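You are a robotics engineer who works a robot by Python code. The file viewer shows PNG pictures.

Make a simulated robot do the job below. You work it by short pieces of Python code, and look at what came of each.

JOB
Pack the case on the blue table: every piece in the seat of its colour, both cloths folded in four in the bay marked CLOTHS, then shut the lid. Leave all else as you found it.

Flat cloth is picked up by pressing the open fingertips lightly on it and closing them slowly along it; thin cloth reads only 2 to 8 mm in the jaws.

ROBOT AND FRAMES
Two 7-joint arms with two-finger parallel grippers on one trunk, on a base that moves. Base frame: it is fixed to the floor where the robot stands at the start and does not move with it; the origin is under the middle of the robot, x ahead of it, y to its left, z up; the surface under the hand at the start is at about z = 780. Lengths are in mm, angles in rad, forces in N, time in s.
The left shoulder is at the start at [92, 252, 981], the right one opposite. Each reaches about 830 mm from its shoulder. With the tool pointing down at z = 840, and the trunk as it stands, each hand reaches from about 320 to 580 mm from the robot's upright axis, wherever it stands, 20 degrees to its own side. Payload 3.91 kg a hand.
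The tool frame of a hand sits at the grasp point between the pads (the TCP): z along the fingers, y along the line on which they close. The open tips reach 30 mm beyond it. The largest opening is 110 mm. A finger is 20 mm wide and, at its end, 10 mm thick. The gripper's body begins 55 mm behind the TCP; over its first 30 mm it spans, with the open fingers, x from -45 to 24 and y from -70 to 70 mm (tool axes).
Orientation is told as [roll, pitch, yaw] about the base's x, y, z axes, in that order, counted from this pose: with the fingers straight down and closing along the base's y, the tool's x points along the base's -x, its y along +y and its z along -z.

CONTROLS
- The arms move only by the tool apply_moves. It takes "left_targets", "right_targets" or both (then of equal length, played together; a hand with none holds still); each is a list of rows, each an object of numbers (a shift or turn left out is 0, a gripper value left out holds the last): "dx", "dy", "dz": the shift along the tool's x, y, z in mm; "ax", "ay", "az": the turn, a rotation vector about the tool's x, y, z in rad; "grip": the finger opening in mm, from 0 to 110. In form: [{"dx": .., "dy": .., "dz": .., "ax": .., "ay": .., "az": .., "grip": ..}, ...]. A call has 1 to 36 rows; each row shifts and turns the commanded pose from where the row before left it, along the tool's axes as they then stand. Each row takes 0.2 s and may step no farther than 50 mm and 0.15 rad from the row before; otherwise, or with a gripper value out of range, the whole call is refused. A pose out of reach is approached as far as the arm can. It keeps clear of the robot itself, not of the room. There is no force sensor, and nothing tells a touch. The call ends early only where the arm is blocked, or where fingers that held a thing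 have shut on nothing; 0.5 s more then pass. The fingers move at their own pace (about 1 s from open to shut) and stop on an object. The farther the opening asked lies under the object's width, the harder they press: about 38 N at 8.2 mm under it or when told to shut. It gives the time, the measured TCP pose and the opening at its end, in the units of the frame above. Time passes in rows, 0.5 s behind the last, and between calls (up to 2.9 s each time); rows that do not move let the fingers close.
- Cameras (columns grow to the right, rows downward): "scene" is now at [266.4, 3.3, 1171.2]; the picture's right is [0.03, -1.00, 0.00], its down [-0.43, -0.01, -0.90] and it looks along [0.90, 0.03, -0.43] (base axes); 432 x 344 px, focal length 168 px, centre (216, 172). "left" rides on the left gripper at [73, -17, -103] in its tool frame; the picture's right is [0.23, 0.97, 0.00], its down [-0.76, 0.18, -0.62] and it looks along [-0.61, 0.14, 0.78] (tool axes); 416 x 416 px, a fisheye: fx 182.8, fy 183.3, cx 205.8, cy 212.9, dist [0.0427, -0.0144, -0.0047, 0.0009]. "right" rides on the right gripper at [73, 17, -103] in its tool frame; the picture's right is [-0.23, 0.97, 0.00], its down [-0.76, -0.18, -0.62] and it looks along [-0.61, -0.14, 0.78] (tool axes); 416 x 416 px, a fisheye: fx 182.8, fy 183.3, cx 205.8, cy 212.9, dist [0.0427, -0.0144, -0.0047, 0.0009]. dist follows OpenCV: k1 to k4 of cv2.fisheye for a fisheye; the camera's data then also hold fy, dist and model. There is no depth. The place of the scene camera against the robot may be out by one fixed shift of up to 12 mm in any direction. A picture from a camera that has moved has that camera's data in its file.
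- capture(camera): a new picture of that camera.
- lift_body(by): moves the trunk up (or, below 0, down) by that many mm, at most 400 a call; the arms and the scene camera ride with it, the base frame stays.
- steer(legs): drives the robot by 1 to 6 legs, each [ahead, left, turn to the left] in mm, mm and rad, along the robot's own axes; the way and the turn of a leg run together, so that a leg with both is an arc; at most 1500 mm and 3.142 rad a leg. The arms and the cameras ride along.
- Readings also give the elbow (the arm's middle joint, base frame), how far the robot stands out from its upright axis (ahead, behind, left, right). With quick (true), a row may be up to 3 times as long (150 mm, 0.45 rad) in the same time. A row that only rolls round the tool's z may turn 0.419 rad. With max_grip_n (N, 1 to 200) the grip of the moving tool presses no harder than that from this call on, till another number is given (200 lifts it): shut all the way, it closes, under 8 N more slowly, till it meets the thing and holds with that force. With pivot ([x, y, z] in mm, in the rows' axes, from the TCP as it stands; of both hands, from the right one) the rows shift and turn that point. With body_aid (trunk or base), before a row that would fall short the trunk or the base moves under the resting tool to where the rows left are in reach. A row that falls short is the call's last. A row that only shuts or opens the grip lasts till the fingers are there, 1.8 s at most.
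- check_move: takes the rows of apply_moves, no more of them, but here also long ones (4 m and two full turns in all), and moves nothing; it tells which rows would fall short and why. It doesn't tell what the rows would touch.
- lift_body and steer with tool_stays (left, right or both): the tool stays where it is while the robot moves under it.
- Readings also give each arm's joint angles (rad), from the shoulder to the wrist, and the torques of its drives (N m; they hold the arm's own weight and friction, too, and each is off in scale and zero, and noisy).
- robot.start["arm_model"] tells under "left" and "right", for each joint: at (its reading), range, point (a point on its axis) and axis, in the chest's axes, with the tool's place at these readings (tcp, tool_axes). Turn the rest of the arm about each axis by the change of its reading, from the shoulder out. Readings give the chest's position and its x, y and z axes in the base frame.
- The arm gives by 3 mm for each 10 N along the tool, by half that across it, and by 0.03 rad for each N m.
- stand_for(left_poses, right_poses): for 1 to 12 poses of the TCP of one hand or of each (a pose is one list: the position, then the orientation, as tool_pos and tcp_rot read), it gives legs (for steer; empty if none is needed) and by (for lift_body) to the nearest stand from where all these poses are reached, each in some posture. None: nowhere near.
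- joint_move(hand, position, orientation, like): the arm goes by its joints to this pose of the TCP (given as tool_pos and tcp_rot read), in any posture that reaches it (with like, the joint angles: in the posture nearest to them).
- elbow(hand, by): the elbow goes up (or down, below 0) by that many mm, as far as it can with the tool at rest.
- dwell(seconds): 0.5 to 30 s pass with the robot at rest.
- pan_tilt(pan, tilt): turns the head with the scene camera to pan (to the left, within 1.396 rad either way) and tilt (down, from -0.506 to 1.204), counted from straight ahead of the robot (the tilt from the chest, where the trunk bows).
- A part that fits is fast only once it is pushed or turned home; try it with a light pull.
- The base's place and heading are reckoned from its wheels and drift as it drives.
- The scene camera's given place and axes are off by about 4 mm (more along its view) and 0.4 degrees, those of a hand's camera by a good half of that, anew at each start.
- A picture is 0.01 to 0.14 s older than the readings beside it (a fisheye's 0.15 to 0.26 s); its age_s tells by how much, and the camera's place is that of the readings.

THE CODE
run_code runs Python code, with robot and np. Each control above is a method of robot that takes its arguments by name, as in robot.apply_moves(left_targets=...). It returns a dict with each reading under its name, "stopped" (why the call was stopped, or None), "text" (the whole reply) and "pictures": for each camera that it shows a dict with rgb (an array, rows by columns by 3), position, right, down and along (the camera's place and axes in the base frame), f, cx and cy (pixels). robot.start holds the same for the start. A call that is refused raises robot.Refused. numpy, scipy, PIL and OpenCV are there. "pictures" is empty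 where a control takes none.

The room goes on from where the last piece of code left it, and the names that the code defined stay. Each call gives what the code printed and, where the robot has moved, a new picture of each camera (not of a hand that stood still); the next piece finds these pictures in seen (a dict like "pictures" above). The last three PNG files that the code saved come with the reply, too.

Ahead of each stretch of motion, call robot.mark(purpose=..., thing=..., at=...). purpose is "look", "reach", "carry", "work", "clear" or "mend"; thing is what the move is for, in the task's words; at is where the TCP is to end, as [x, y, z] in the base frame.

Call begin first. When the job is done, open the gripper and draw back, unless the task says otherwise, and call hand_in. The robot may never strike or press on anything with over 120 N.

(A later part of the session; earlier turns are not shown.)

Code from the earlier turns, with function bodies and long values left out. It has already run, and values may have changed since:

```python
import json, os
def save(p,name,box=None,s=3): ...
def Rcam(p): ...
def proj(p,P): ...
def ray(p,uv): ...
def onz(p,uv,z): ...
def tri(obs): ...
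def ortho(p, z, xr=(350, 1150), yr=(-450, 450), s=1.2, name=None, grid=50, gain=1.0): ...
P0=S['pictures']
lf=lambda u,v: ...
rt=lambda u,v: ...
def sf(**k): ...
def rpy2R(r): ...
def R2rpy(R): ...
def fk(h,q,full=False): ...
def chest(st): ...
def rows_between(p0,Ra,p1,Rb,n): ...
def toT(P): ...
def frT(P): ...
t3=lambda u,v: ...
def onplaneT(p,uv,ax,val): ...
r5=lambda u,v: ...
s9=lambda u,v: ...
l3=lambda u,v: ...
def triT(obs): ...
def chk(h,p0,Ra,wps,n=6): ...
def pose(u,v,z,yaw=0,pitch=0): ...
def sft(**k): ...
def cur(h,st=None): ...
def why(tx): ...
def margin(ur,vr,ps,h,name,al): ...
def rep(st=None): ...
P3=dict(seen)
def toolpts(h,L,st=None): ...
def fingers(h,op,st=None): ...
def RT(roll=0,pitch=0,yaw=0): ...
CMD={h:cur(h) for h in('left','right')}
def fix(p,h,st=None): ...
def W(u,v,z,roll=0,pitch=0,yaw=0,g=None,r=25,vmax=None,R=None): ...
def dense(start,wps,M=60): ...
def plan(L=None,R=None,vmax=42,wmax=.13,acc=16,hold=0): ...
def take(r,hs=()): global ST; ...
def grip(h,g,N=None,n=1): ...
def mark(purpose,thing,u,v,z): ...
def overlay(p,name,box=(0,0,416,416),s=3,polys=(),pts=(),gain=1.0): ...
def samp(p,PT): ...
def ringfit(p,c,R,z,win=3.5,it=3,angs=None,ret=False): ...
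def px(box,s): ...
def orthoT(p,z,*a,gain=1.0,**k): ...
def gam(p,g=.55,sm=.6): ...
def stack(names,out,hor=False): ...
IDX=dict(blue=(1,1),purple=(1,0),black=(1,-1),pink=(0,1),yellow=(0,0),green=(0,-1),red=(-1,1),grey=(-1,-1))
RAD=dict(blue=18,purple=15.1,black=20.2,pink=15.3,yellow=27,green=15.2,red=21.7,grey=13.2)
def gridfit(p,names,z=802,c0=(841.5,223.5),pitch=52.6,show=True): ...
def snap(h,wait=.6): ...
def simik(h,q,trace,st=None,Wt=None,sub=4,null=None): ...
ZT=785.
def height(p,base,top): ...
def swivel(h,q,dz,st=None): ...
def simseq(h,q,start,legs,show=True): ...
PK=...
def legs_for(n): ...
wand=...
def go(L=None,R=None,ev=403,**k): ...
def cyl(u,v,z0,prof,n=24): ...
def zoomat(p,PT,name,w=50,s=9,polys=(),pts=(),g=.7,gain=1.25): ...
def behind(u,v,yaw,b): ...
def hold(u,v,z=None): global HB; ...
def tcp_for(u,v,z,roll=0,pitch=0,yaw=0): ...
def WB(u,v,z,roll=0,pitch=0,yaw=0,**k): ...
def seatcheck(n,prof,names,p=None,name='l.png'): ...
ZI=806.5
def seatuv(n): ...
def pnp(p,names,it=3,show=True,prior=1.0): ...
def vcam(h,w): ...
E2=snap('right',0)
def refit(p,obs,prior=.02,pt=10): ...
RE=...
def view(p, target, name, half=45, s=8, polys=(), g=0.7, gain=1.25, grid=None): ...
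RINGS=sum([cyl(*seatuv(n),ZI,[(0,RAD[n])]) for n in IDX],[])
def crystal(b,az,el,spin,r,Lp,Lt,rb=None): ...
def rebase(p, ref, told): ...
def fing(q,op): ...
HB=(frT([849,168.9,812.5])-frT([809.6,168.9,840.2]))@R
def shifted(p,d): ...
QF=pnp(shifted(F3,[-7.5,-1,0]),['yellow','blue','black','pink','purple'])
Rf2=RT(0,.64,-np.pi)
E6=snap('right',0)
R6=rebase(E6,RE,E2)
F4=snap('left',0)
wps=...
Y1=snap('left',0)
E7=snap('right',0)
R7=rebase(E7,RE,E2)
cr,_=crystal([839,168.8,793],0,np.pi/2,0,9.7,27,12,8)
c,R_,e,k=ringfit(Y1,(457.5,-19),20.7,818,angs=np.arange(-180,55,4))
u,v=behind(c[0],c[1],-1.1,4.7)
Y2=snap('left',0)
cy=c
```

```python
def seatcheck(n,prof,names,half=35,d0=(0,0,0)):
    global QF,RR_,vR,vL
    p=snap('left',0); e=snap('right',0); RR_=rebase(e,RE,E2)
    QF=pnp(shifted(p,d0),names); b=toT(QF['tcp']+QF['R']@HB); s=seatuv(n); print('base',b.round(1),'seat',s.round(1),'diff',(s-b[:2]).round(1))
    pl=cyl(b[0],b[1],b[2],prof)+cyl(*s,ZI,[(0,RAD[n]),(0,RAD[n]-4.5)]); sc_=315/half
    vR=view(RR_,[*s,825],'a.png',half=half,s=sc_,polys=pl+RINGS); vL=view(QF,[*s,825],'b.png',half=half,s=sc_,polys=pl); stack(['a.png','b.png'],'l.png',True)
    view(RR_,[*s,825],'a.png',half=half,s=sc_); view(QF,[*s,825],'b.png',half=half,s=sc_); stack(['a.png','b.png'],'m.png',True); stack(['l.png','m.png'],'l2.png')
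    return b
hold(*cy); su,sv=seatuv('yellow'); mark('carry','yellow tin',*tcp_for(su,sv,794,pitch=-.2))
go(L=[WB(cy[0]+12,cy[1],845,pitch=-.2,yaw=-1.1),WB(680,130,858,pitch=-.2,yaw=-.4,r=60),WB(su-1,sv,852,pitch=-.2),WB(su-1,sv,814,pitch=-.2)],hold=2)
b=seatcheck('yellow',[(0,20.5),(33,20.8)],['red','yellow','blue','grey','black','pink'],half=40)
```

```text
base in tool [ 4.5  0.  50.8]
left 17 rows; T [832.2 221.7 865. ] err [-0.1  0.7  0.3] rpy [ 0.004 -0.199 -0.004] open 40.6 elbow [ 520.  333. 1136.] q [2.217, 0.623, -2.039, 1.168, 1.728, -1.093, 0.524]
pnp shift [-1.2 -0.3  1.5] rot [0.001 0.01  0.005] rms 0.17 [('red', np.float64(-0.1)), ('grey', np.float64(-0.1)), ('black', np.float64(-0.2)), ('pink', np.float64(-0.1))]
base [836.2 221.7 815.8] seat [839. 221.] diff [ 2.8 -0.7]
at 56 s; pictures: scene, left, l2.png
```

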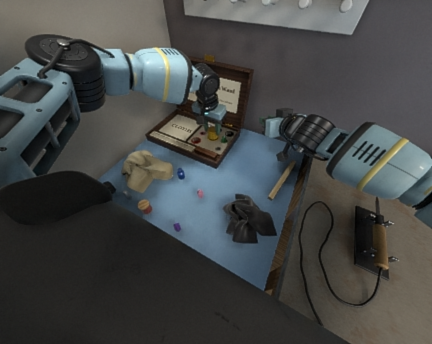

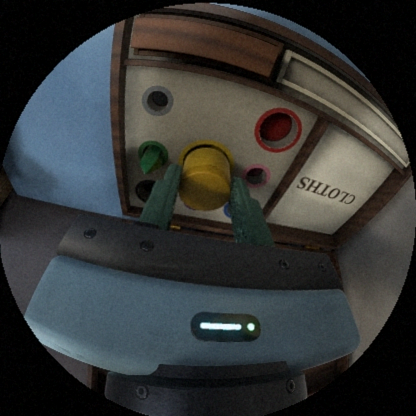

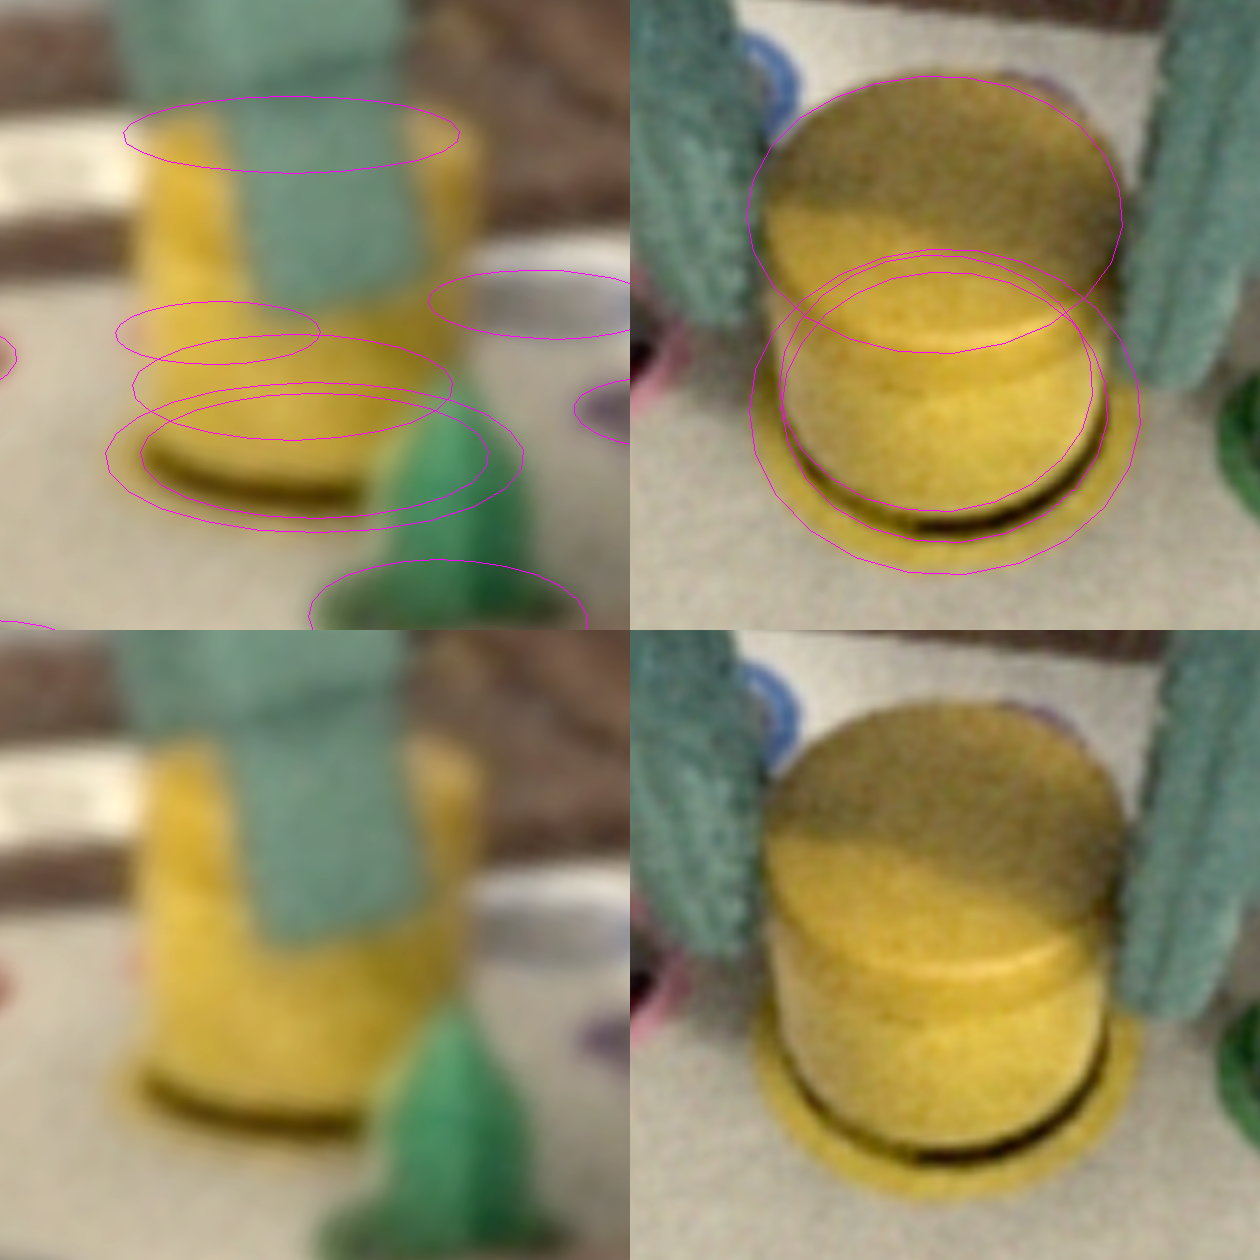

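```python
def relmove(du,dv,dz,**k):
    t=toT(CMD['left'][0]); return dict(p=frT(t+[du,dv,dz]),R=CMD['left'][1],g=k.get('g'),r=k.get('r',2),vmax=k.get('vmax'))
go(L=[relmove(.9,-.3,-2),relmove(.9,-.3,-16)],acc=5,vmax=12,hold=1)
E8=snap('right',0); view(rebase(E8,RE,E2),[839,221,820],'r.png',half=40,s=8,polys=RINGS)
```

```text
left 4 rows; T [832.8 220.3 849.3] err [-0.4 -0.4  0.6] rpy [ 0.004 -0.199 -0.004] open 40.6 elbow [ 522.  331. 1127.] q [2.183, 0.614, -2.035, 1.152, 1.717, -1.07, 0.524]
at 56 s; pictures: scene, left, r.png
```

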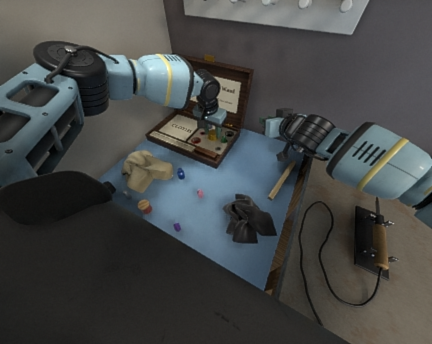

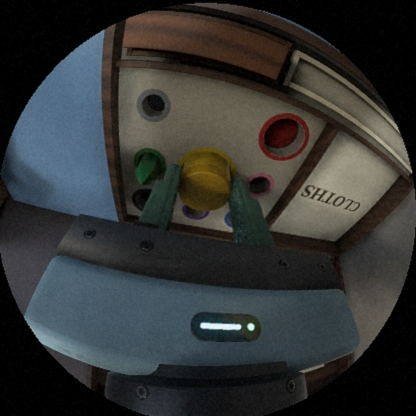

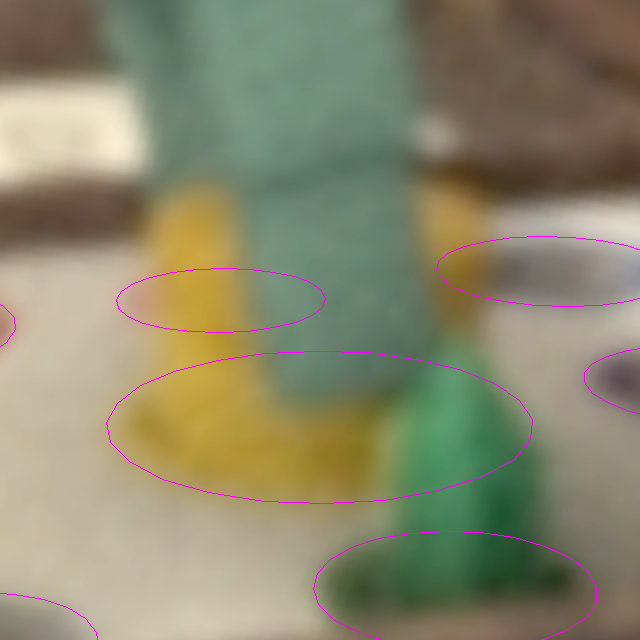

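```python
mark('clear','yellow tin',820,222,900)
grip('left',48)
go(L=[W(832.8,221,880,pitch=-.2,r=12),W(800,228,905,pitch=-.25,g=42)])
mark('reach','blue bottle',613,231,875)
r=robot.steer(legs=[[15,-100,0]],tool_stays='both'); take(r); rep(); print(r['text'][-300:])
ST=robot.dwell(seconds=.5)
G1=snap('left',0); E9=snap('right',0)
for h in CMD: CMD[h]=cur(h)
orthoT(gam(G1,.7),ZI,(700,930),(120,330),4,'l.png',gain=1.2,grid=10,marks=[(*seatuv(n),RAD[n]) for n in IDX])
view(rebase(E9,RE,E2),[839,221,820],'r.png',half=90,s=5,polys=RINGS)
```

```text
open [47.7] None
left 4 rows; T [799.5 227.8 905.7] err [-0.5 -0.2  0.7] rpy [ 0.005 -0.25  -0.004] open 42.9 elbow [ 489.  371. 1164.] q [2.339, 0.757, -2.059, 1.426, 1.651, -1.101, 0.651]
left T [800.2 227.1 905.6] rpy [ 0.005 -0.248 -0.004] open 42.9 elbow [ 474.  335. 1159.] q [2.351, 0.873, -2.07, 1.407, 1.667, -1.103, 0.511]
right T [859.4  13.4 934.6] rpy [-0.005 -1.15   0.755] open 20.5 elbow [ 565. -360. 1054.] q [1.913, -0.052, -1.628, 1.031, -2.48, 0.44, -2.257]
base [ 169.8 -153.5] -0.005 chest [ 223. -153. 1120.] t 62.6 stopped stopped in leg 1: the robot was blocked (the scanner: something stands in the base's way); the commanded pose is now the measured one
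10.0]
chest position: [172.7, -208.0, 1119.9]
chest axes: [[0.8393, -0.2456, -0.485], [0.2809, 0.9597, 0.0], [0.4654, -0.1362, 0.8745]]
head pan, tilt: [0.497, 0.902]
stopped in leg 1: the robot was blocked (the scanner: something stands in the base's way); the commanded pose is now the measured one
at 63 s; pictures: scene, left, l.png, r.png
```

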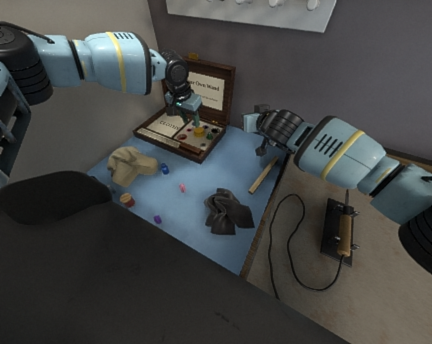

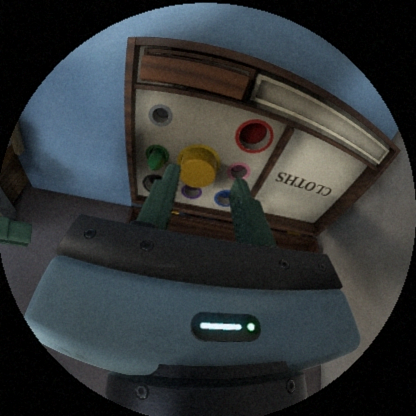

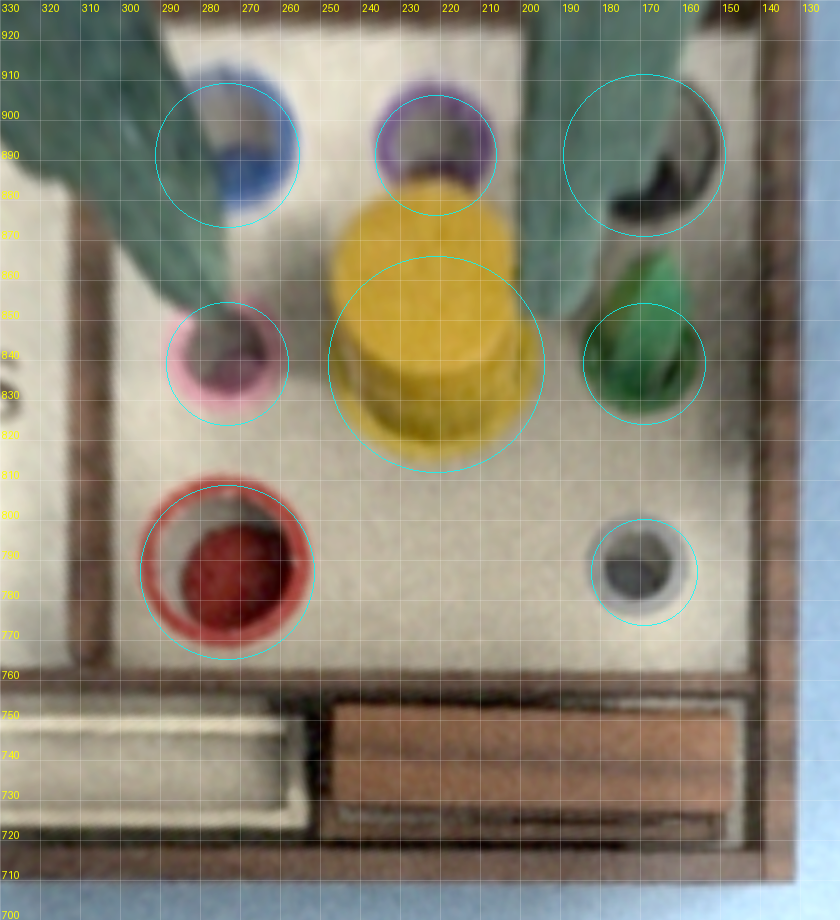

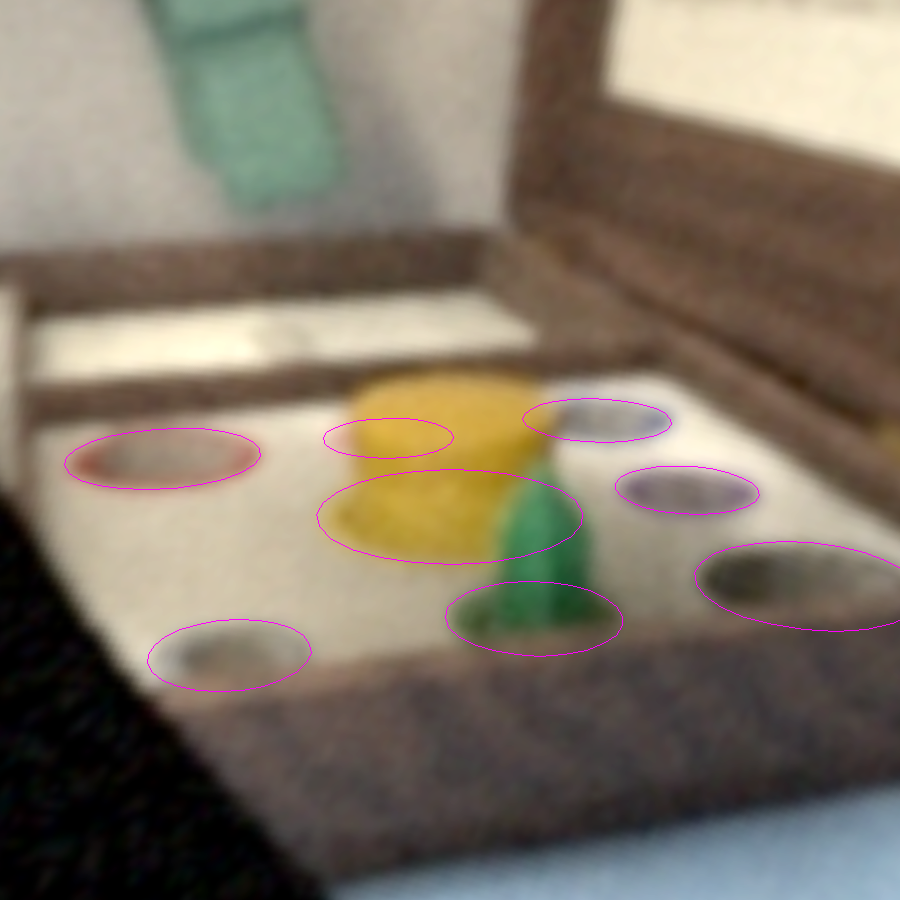

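```python
overlay(gam(Y1,.8,.4),'l.png',(0,0,260,260),4,gain=1.1)
orthoT(gam(Y1,.8,.4),0,(-500,600),(-900,600),.7,'l2.png',gain=1.1,grid=100)
R3=fix(P3['right'],'right',dict(right_tool_pos=[460.8,-414.4,1108.8],right_tcp_rot=[0.002,-0.002,-0.293],right_opening=110))
orthoT(gam(P0['right'],.8,.4),0,(-500,600),(-900,600),.7,'r.png',gain=1.1,grid=100)
```

```text
at 63 s; pictures: l.png, l2.png, r.png
```

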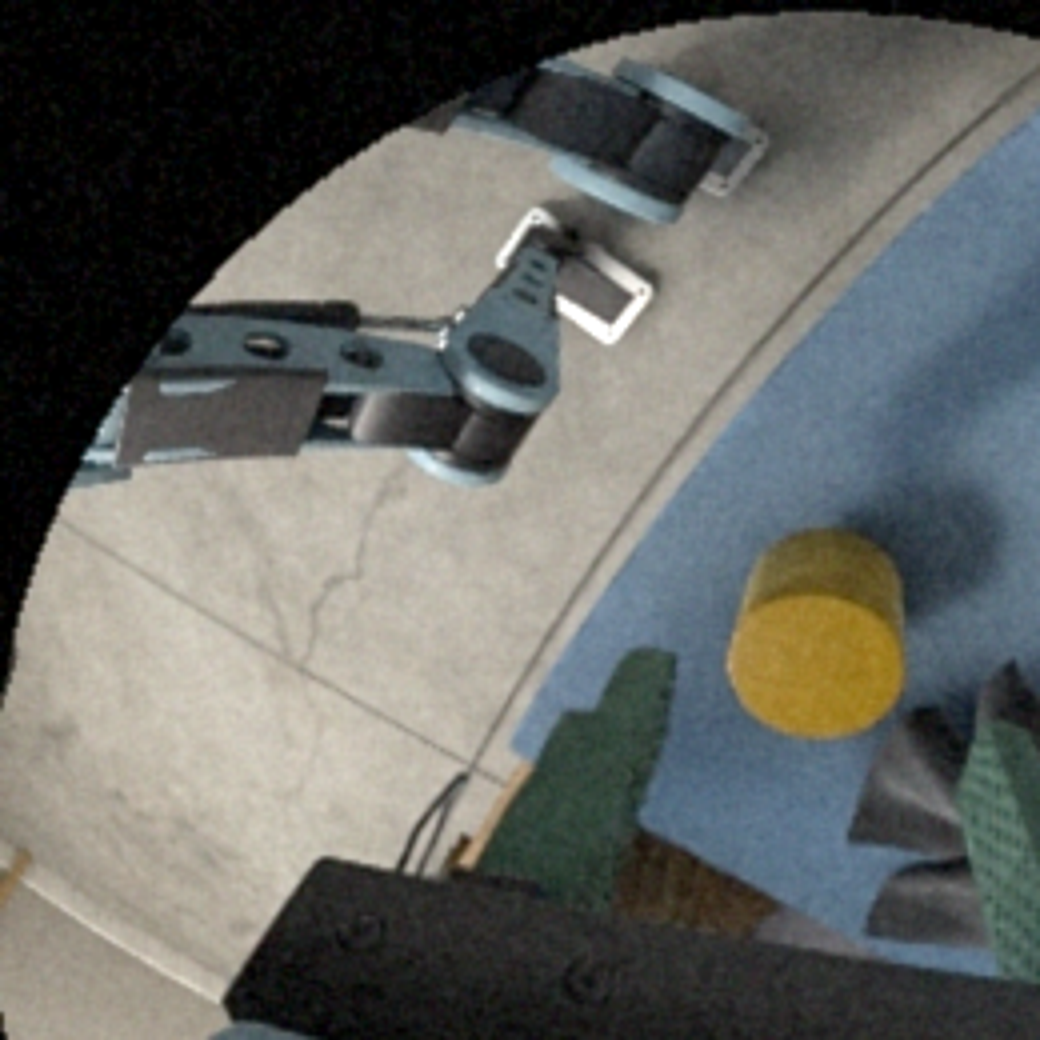

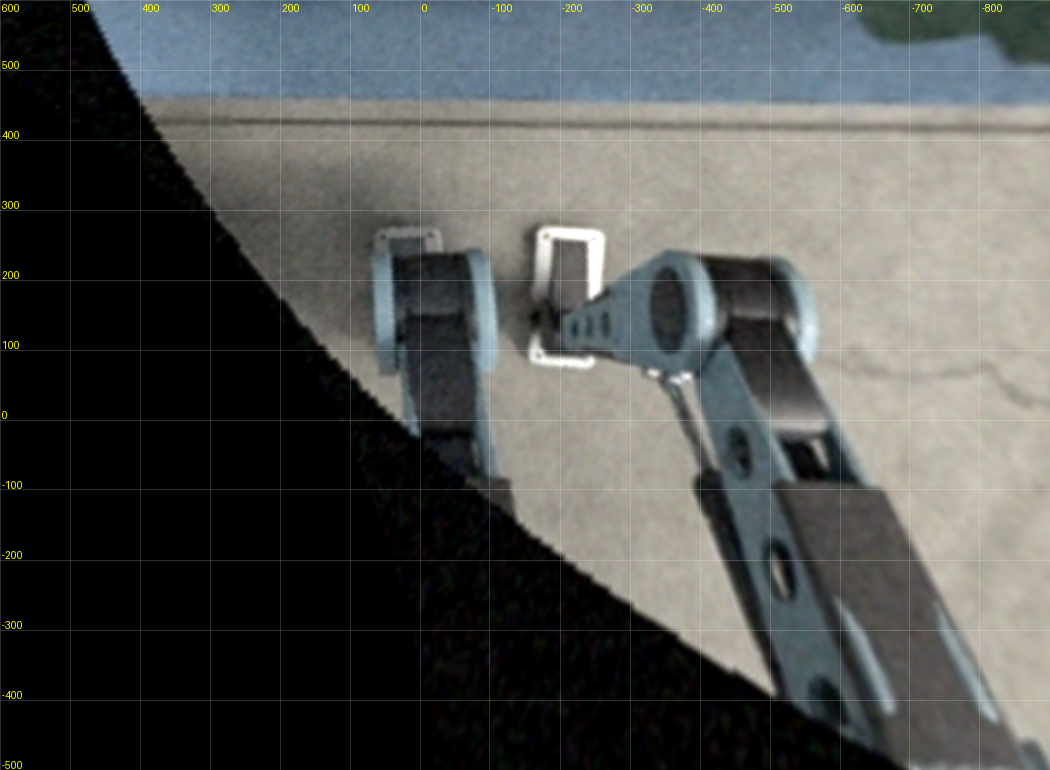

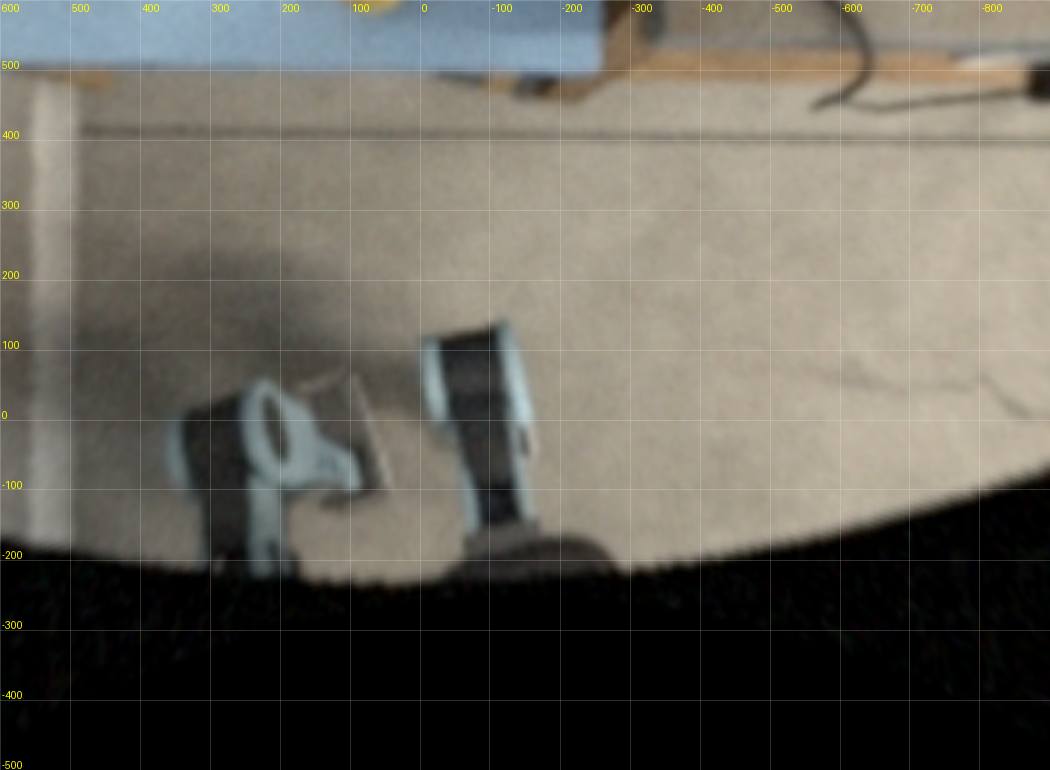

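```python
PK.update(purple=((458,130),-.3,-1.5),pink=((582,129),-.2,-.4),blue=((619,231),-.3,-.1),red=((460,248),-.1,0),grey=((466,329),-.1,.3),black=((457,403),-.3,.5))
seq=sum([legs_for(n)[:2] for n in('blue','pink','purple','red','grey','black')],[])+wand
for dz in(-130,-190):
    q=swivel('left',ST['left_joint angles'],dz); print('lift',dz,q.round(2)); simseq('left',q,CMD['left'],seq)
```

```text
lift -130 [ 1.67  0.85 -0.97  1.41  1.14 -1.57  0.43]
blue pick  maxv 423 minz 1028 end [ 314.  421. 1059.] margin 0.33 j 4 q [ 1.24  1.39 -0.99  2.15  1.13 -1.2   0.69]
blue put   maxv 424 minz 1026 end [ 520.  265. 1026.] margin 0.32 j 4 q [ 1.72  0.6  -0.98  0.75  1.07 -1.31  0.06]
pink pick  maxv 397 minz 1009 end [ 362.  395. 1013.] margin 0.19 j 4 q [ 1.28  1.17 -1.01  2.29  1.12 -1.45  0.64]
pink put   maxv 397 minz 1016 end [ 490.  303. 1016.] margin 0.18 j 4 q [ 1.65  0.74 -0.97  1.03  1.11 -1.45  0.19]
purple pick maxv 432 minz 1010 end [ 275.  431. 1093.] margin 0.0 j 4 q [ 1.12  1.55 -1.04  2.51  1.35 -1.07 -0.53]
purple put maxv 432 minz 1015 end [ 522.  256. 1015.] margin 0.0 j 4 q [ 1.69  0.57 -0.97  0.88  1.02 -1.35  0.2 ]
red pick   maxv 432 minz 1002 end [ 231.  430. 1157.] margin 0.0 j 4 q [ 1.09  1.79 -1.08  2.49  1.2  -1.07  0.86]
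red put    maxv 432 minz 1002 end [ 463.  326. 1002.] margin 0.0 j 4 q [ 1.54  0.82 -0.87  1.23  1.11 -1.61  0.26]
grey pick  maxv 432 minz 1001 end [ 213.  421. 1196.] margin 0.18 j 4 q [ 1.02  1.93 -1.08  2.3   1.35 -0.9   0.87]
grey put   maxv 432 minz 978 end [485. 286. 978.] margin 0.17 j 6 q [ 1.5   0.67 -0.84  1.37  1.01 -1.7   0.47]
black pick maxv 432 minz 976 end [ 193.  404. 1236.] margin 0.23 j 4 q [ 0.97  2.07 -1.23  2.25  1.13 -0.58  1.11]
black put  maxv 428 minz 974 end [527. 224. 988.] margin 0.23 j 4 q [ 1.6   0.45 -0.74  0.95  0.79 -1.46  0.25]
wand pick  maxv 222 minz 941 end [530. 123. 941.] margin 0.21 j 6 q [ 1.48  0.14 -0.75  1.15  0.97 -1.7   0.53]
wand put   maxv 337 minz 948 end [436. 334. 973.] margin 0.0 j 6 q [ 1.34  0.83 -0.43  1.2   0.91 -1.84  1.57]
lift -190 [ 1.44  0.67 -0.51  1.41  0.84 -1.79  0.29]
blue pick  maxv 388 minz 943 end [294. 384. 943.] margin 0.19 j 6 q [ 0.62  1.04 -0.15  2.15  0.97 -1.57  0.48]
blue put   maxv 389 minz 947 end [ 522.  245. 1000.] margin 0.24 j 6 q [ 1.62  0.51 -0.57  0.75  0.75 -1.42 -0.03]
pink pick  maxv 355 minz 917 end [339. 354. 917.] margin 0.11 j 6 q [ 0.83  0.91 -0.43  2.29  0.97 -1.77  0.46]
pink put   maxv 355 minz 921 end [492. 277. 978.] margin 0.07 j 6 q [ 1.5   0.62 -0.57  1.03  0.81 -1.6   0.08]
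purple pick maxv 428 minz 951 end [ 247.  422. 1024.] margin 0.0 j 4 q [ 0.18  1.32 -0.01  2.51  1.32 -1.32 -0.59]
purple put maxv 431 minz 1032 end [ 533.  261. 1137.] margin 0.0 j 2 q [-0.9   2.57  0.74  0.89  2.14 -0.83  0.2 ]
red pick   maxv 410 minz 1148 end [ 279.  410. 1228.] margin 0.0 j 2 q [ 0.43  1.99 -0.57  2.49  1.19 -0.79  1.  ]
red put    maxv 403 minz 1182 end [ 498.  302. 1182.] margin 0.0 j 4 q [-0.69  2.43  0.56  1.23  2.15 -0.91  0.21]
grey pick  maxv 397 minz 1190 end [ 266.  397. 1259.] margin 0.17 j 2 q [ 0.51  2.09 -0.76  2.3   1.4  -0.62  0.95]
grey put   maxv 391 minz 1195 end [ 520.  264. 1195.] margin 0.0 j 2 q [-0.68  2.57  0.59  1.37  2.09 -0.86  0.49]
black pick maxv 394 minz 1204 end [ 228.  394. 1266.] margin 0.02 j 2 q [ 0.7   2.14 -1.08  2.25  1.06 -0.43  1.26]
black put  maxv 386 minz 1141 end [ 534.  260. 1141.] margin 0.0 j 2 q [-0.89  2.57  0.79  0.98  2.02 -0.83  0.38]
wand pick  maxv 260 minz 1091 end [ 538.  254. 1091.] margin 0.0 j 2 q [-1.1   2.57  1.29  1.26  1.88 -1.08  0.67]
wand put   maxv 374 minz 1096 end [ 436.  371. 1106.] margin 0.0 j 2 q [-1.05  2.09  1.3   1.2   1.67 -1.34  1.71]
at 63 s; pictures: none, as the robot has not moved
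```

```python
mark('reach','blue bottle',613,231,875)
r=robot.steer(legs=[[-9,-36,0]],tool_stays='both'); take(r); rep()
for h in CMD: CMD[h]=cur(h)
PK.update(blue=((619,231),-.35,-.0))
seq=sum([legs_for(n)[:2] for n in('blue','pink','purple','red','grey','black')],[])+wand
q=simseq('left',ST['left_joint angles'],CMD['left'],seq)
```

```text
left T [801.4 227.4 904.9] rpy [ 0.003 -0.248 -0.006] open 42.9 elbow [ 462.  304. 1152.] q [2.318, 0.89, -2.042, 1.299, 1.698, -1.115, 0.384]
right T [859.9  14.1 934.6] rpy [-0.007 -1.148  0.755] open 20.5 elbow [ 545. -345. 1061.] q [1.932, -0.209, -1.676, 0.796, -2.334, 0.365, -2.358]
base [ 158.9 -187.1] -0.009 chest [ 214. -188. 1120.] t 64.7 stopped None
blue pick  maxv 393 minz 1111 end [ 303.  391. 1111.] margin 0.34 j 3 q [ 2.38  1.45 -2.23  2.11  1.15 -0.99  0.8 ]
blue put   maxv 393 minz 1089 end [ 520.  235. 1089.] margin 0.36 j 3 q [ 2.04  0.63 -1.95  0.63  1.9  -0.97 -0.04]
pink pick  maxv 374 minz 1099 end [ 365.  371. 1130.] margin 0.25 j 4 q [ 2.38  1.24 -2.24  2.24  1.27 -1.05  0.66]
pink put   maxv 375 minz 1111 end [ 500.  267. 1111.] margin 0.24 j 4 q [ 2.13  0.74 -2.05  0.87  1.88 -1.07  0.08]
purple pick maxv 398 minz 1089 end [ 237.  398. 1091.] margin 0.02 j 4 q [ 2.34  1.65 -2.23  2.46  1.44 -1.11 -0.71]
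purple put maxv 398 minz 1089 end [ 529.  220. 1098.] margin 0.01 j 4 q [ 2.08  0.58 -2.01  0.71  1.88 -1.    0.11]
red pick   maxv 397 minz 1049 end [ 165.  386. 1051.] margin 0.09 j 4 q [ 2.55  1.91 -2.3   2.4   1.21 -1.41  0.56]
red put    maxv 398 minz 1049 end [ 474.  295. 1130.] margin 0.08 j 4 q [ 2.23  0.85 -2.15  1.1   1.86 -1.12  0.18]
grey pick  maxv 397 minz 1034 end [ 142.  377. 1034.] margin 0.29 j 4 q [ 2.6   2.01 -2.24  2.19  1.24 -1.46  0.57]
grey put   maxv 398 minz 1034 end [ 495.  270. 1140.] margin 0.29 j 4 q [ 2.26  0.75 -2.15  1.29  1.79 -1.09  0.48]
black pick maxv 398 minz 1004 end [  94.  349. 1004.] margin 0.26 j 3 q [ 2.62  2.2  -2.16  2.12  1.09 -1.36  0.53]
black put  maxv 397 minz 1006 end [ 535.  209. 1109.] margin 0.27 j 1 q [ 2.12  0.54 -2.07  0.83  1.86 -0.96  0.27]
wand pick  maxv 210 minz 1104 end [ 558.  144. 1104.] margin 0.49 j 3 q [ 2.1   0.33 -1.98  1.15  2.04 -1.06  0.51]
wand put   maxv 319 minz 1116 end [ 450.  316. 1145.] margin 0.19 j 3 q [ 2.34  0.93 -2.37  1.03  2.04 -1.17  1.52]
at 65 s; pictures: scene
```

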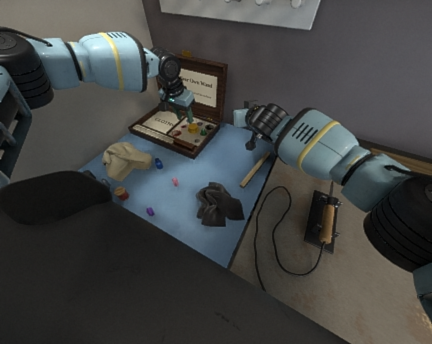

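```python
ZT=781.5
def hover(n,u,v,pitch,yaw,g,via=(),z=875,prof=None,h=24):
    a,b=behind(u,v,yaw,h*np.tan(-pitch))
    go(L=list(via)+[W(a,b,z+18,pitch=pitch,yaw=yaw,g=g,r=20),W(a,b,z,pitch=pitch,yaw=yaw)],hold=2)
    p=snap('left',0); f=view(p,[u,v,ZT+20],'l.png',half=35,s=11,polys=cyl(u,v,ZT,prof)); return p,f
H1,f=hover('blue',620,231,-.35,0,38,prof=[(0,12),(32,12),(47,7)])
E9=snap('right',0); view(rebase(E9,RE,E2),[839,221,820],'r.png',half=90,s=5,polys=RINGS)
```

```text
left 9 rows; T [610.7 230.4 874.9] err [-0.6 -0.6 -0.1] rpy [ 0.003 -0.347 -0.001] open 37.8 elbow [ 291.  393. 1113.] q [2.414, 1.491, -2.114, 2.149, 1.241, -1.119, 0.744]
at 67 s; pictures: scene, left, l.png, r.png
```

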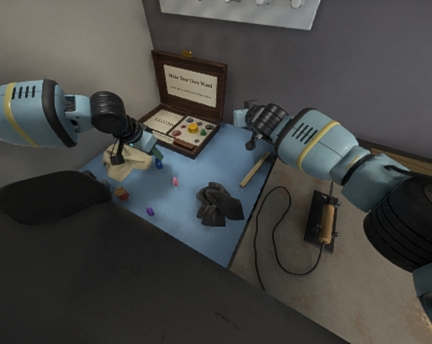

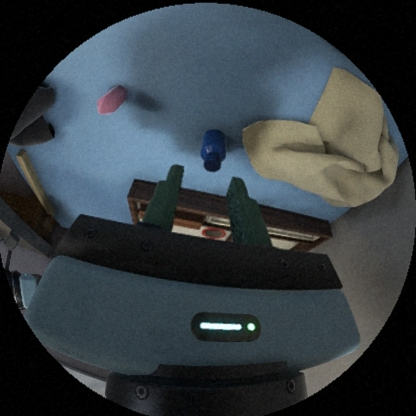

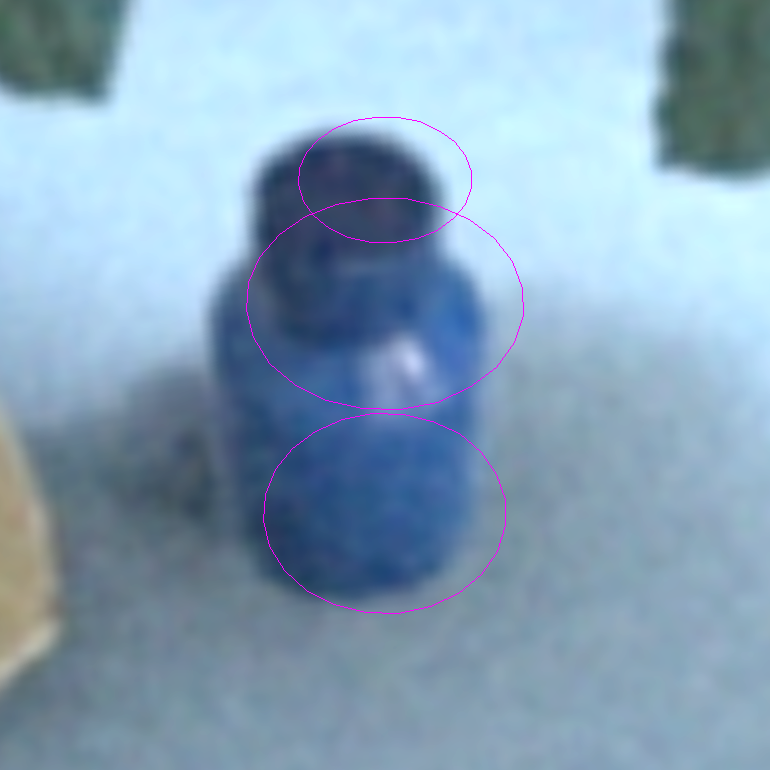

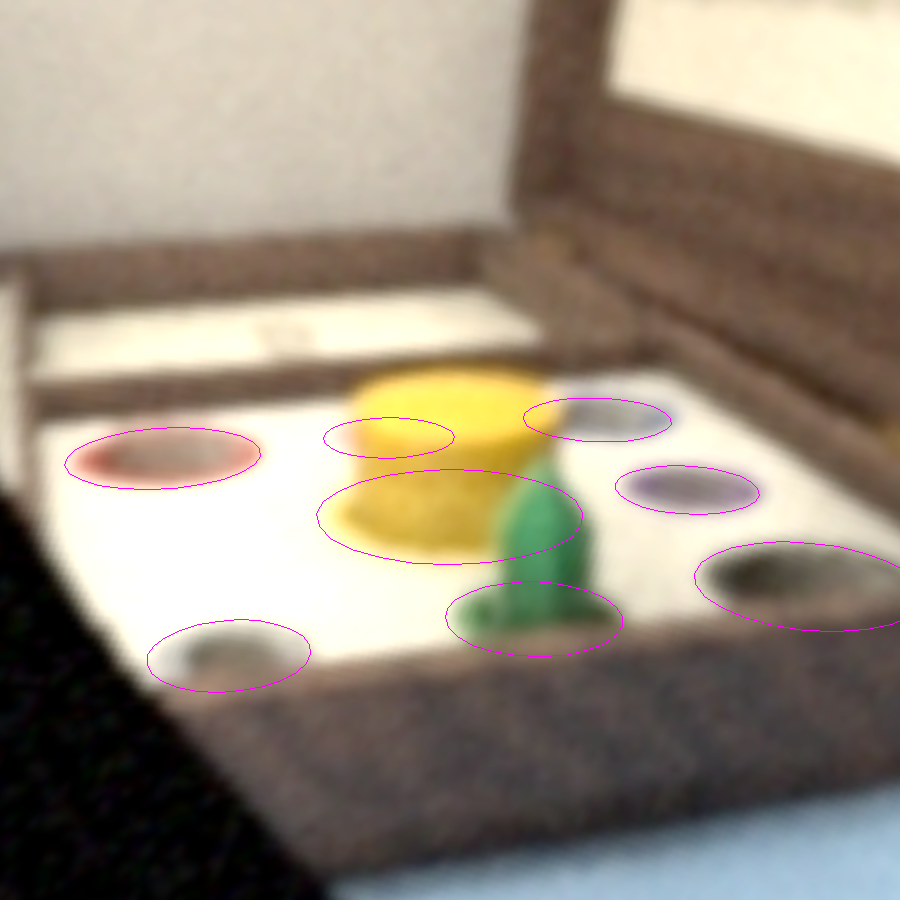

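```python
Rb=rebase(E9,RE,E2); vv=view(Rb,[839,221,820],'r.png',half=90,s=5); os.remove('r.png')
RE=refit(Rb,[([*seatuv(n),ZI],vv(*uv)) for n,uv in dict(red=(167,456),grey=(233,653),purple=(692,487),blue=(603,417),yellow=(454,514)).items()],prior=.004,pt=2); E2=E9
def pick(n,u,v,pitch,yaw,corner=17,N=20,h=24,prof=None):
    a,b=behind(u,v,yaw,h*np.tan(-pitch)); z=ZT+corner+30*np.cos(pitch)+10*abs(np.sin(pitch))
    mark('reach',n,a,b,z); go(L=[W(a,b,z,pitch=pitch,yaw=yaw)],acc=10); grip('left',0,N=N); hold(u,v)
    p=snap('left',0); view(p,[u,v,ZT+20],'p.png',half=35,s=9,polys=cyl(u,v,ZT,prof)); return p
def carry(n,thing,u,v,pitch,yaw,via=(),d=(0,0),zh=816,syaw=0,lift=(0,0)):
    su,sv=seatuv(n)+d; mark('carry',thing,*tcp_for(su,sv,795,pitch=pitch,yaw=syaw))
    go(L=[WB(u+lift[0],v+lift[1],848,pitch=pitch,yaw=yaw)]+list(via)+[WB(su,sv,852,pitch=pitch,yaw=syaw),WB(su,sv,zh,pitch=pitch,yaw=syaw)],hold=2)
prof=[(0,11.5),(28.5,11.5),(45,7.5)]
H2=pick('blue bottle',621,234.4,-.35,0,prof=prof,h=26)
carry('blue','blue bottle',621,234.4,-.35,0,d=(3,1),zh=818)
b=seatcheck('blue',prof,['red','purple','grey','black','pink'],d0=(-3,-1,0))
```

```text
refit [-0.   0.8 -0.5] [0.    0.001 0.002] px [-0.   0.  -0.1 -0.1 -0.  -0.1  0.1 -0.1  0.   0.3]
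left 4 rows; T [611.9 233.7 830.4] err [ 0.4 -0.7  0.3] rpy [ 0.004 -0.349 -0.002] open 37.8 elbow [ 301.  391. 1109.] q [2.309, 1.457, -2.152, 2.103, 1.152, -0.995, 0.784]
open [23.4] None
base in tool [ 8.2  0.  49. ]
left 13 rows; T [885.  273.3 866.8] err [-0.  -0.8  0. ] rpy [ 0.004 -0.349 -0.004] open 23.4 elbow [ 517.  240. 1094.] q [2.049, 0.653, -1.82, 0.649, 1.773, -1.044, -0.014]
pnp shift [2.4 3.7 2.5] rot [-0.002  0.     0.002] rms 0.17 [('red', np.float64(-0.3)), ('purple', np.float64(-0.0)), ('black', np.float64(-0.2)), ('pink', np.float64(-0.1))]
base [893.5 276.1 820.5] seat [891.2 273.2] diff [-2.3 -2.9]
at 72 s; pictures: scene, left, p.png, l2.png
```

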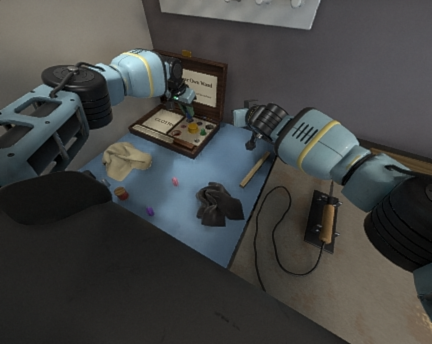

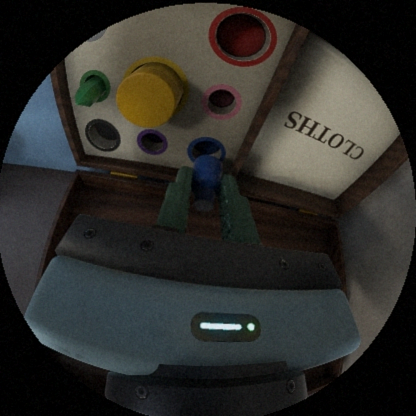

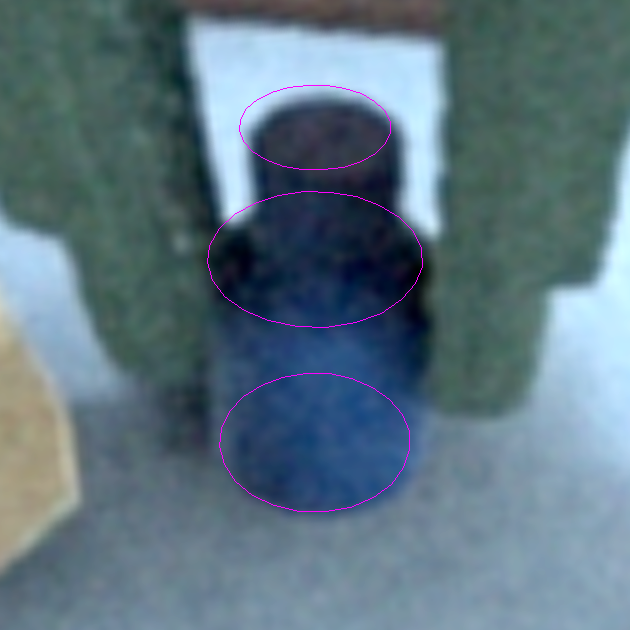

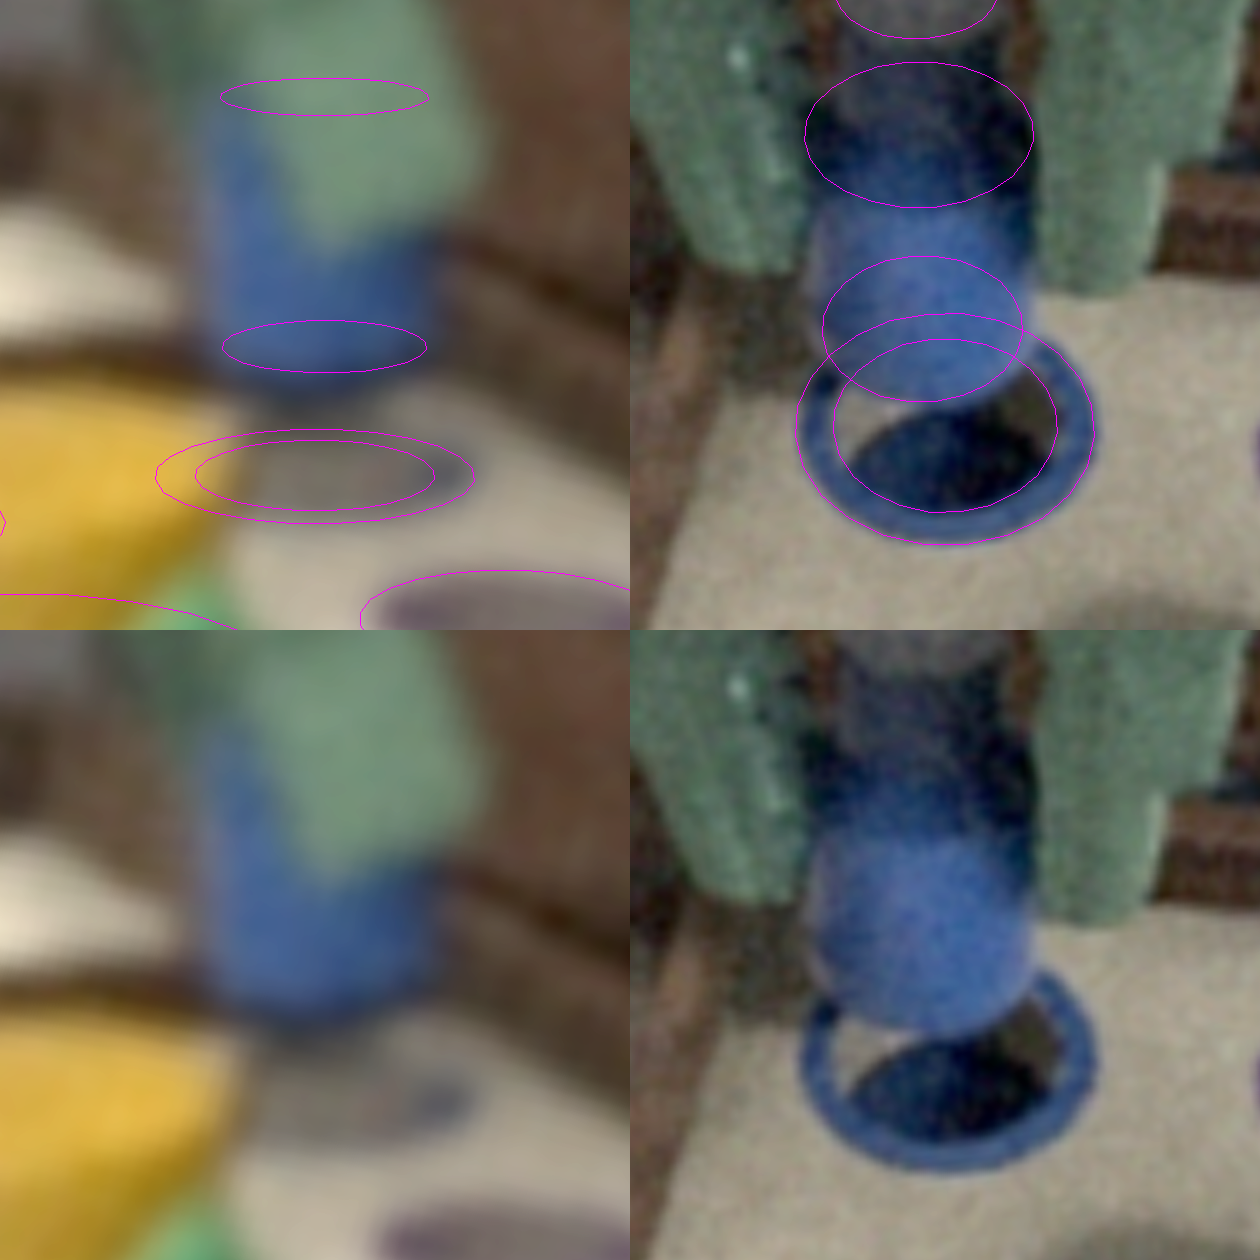

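```python
prof=[(0,12.3),(28.5,12.3)]
go(L=[relmove(-1.7,-3.2,-11)],acc=4,hold=2)
b=seatcheck('blue',prof,['red','purple','grey','black','pink'],d0=(-.5,2.5,2.5),half=28)
```

```text
left 5 rows; T [883.5 270.4 855.3] err [ 0.2 -0.5 -0.5] rpy [ 0.004 -0.349 -0.004] open 23.4 elbow [ 516.  241. 1089.] q [2.032, 0.656, -1.819, 0.663, 1.765, -1.023, 0.0]
pnp shift [ 0.1 -0.8 -0.3] rot [-0.003  0.001  0.001] rms 0.15 [('red', np.float64(-0.3)), ('purple', np.float64(-0.1)), ('black', np.float64(-0.2)), ('pink', np.float64(-0.2))]
base [892.1 272.1 808.7] seat [891.2 273.2] diff [-1.  1.]
at 73 s; pictures: scene, left, l2.png
```

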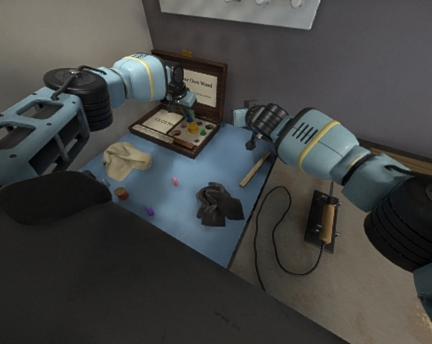

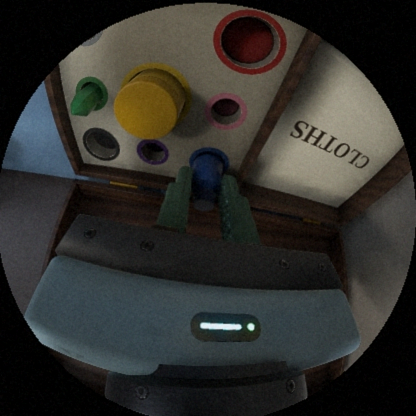

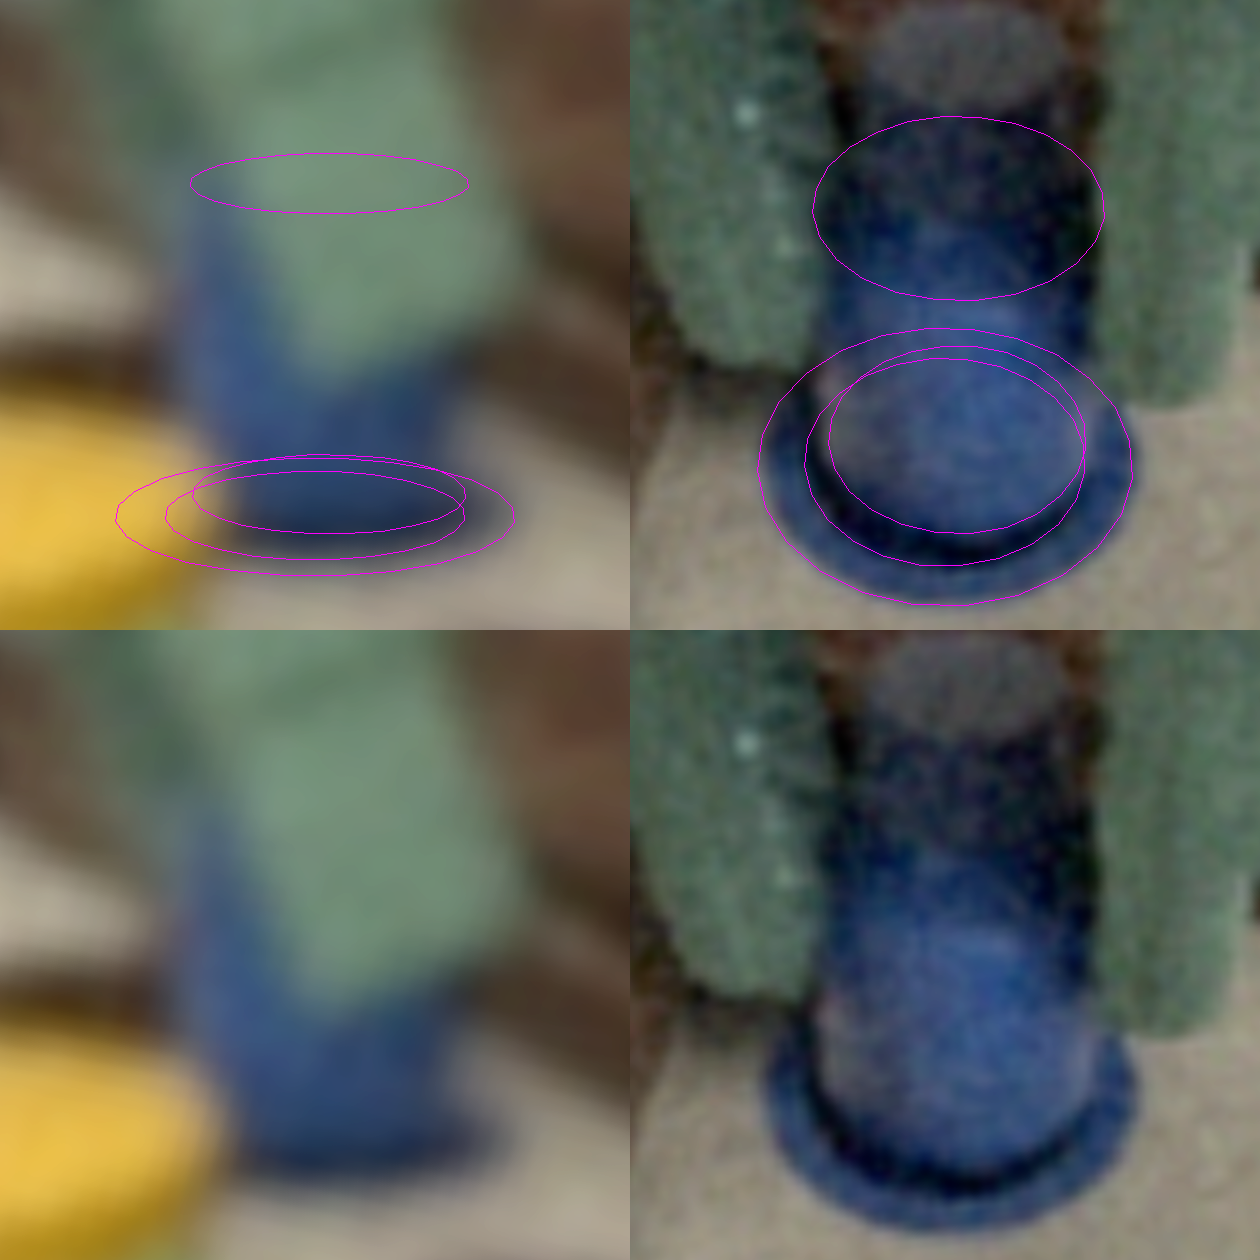

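```python
go(L=[relmove(-.4,.6,-14.5)],acc=3,vmax=7,hold=1)
def after(n,half=35):
    p=snap('left',0); e=snap('right',0); s=seatuv(n)
    view(rebase(e,RE,E2),[*s,822],'a.png',half=half,s=315/half,polys=RINGS); view(p,[*s,822],'b.png',half=half,s=315/half); stack(['a.png','b.png'],'l.png',True)
after('blue')
```

```text
left 4 rows; T [882.7 270.8 841. ] err [-0.2 -0.7 -0.3] rpy [ 0.004 -0.349 -0.004] open 23.4 elbow [ 517.  234. 1083.] q [1.981, 0.635, -1.808, 0.62, 1.773, -0.997, -0.024]
at 74 s; pictures: scene, left, l.png
```

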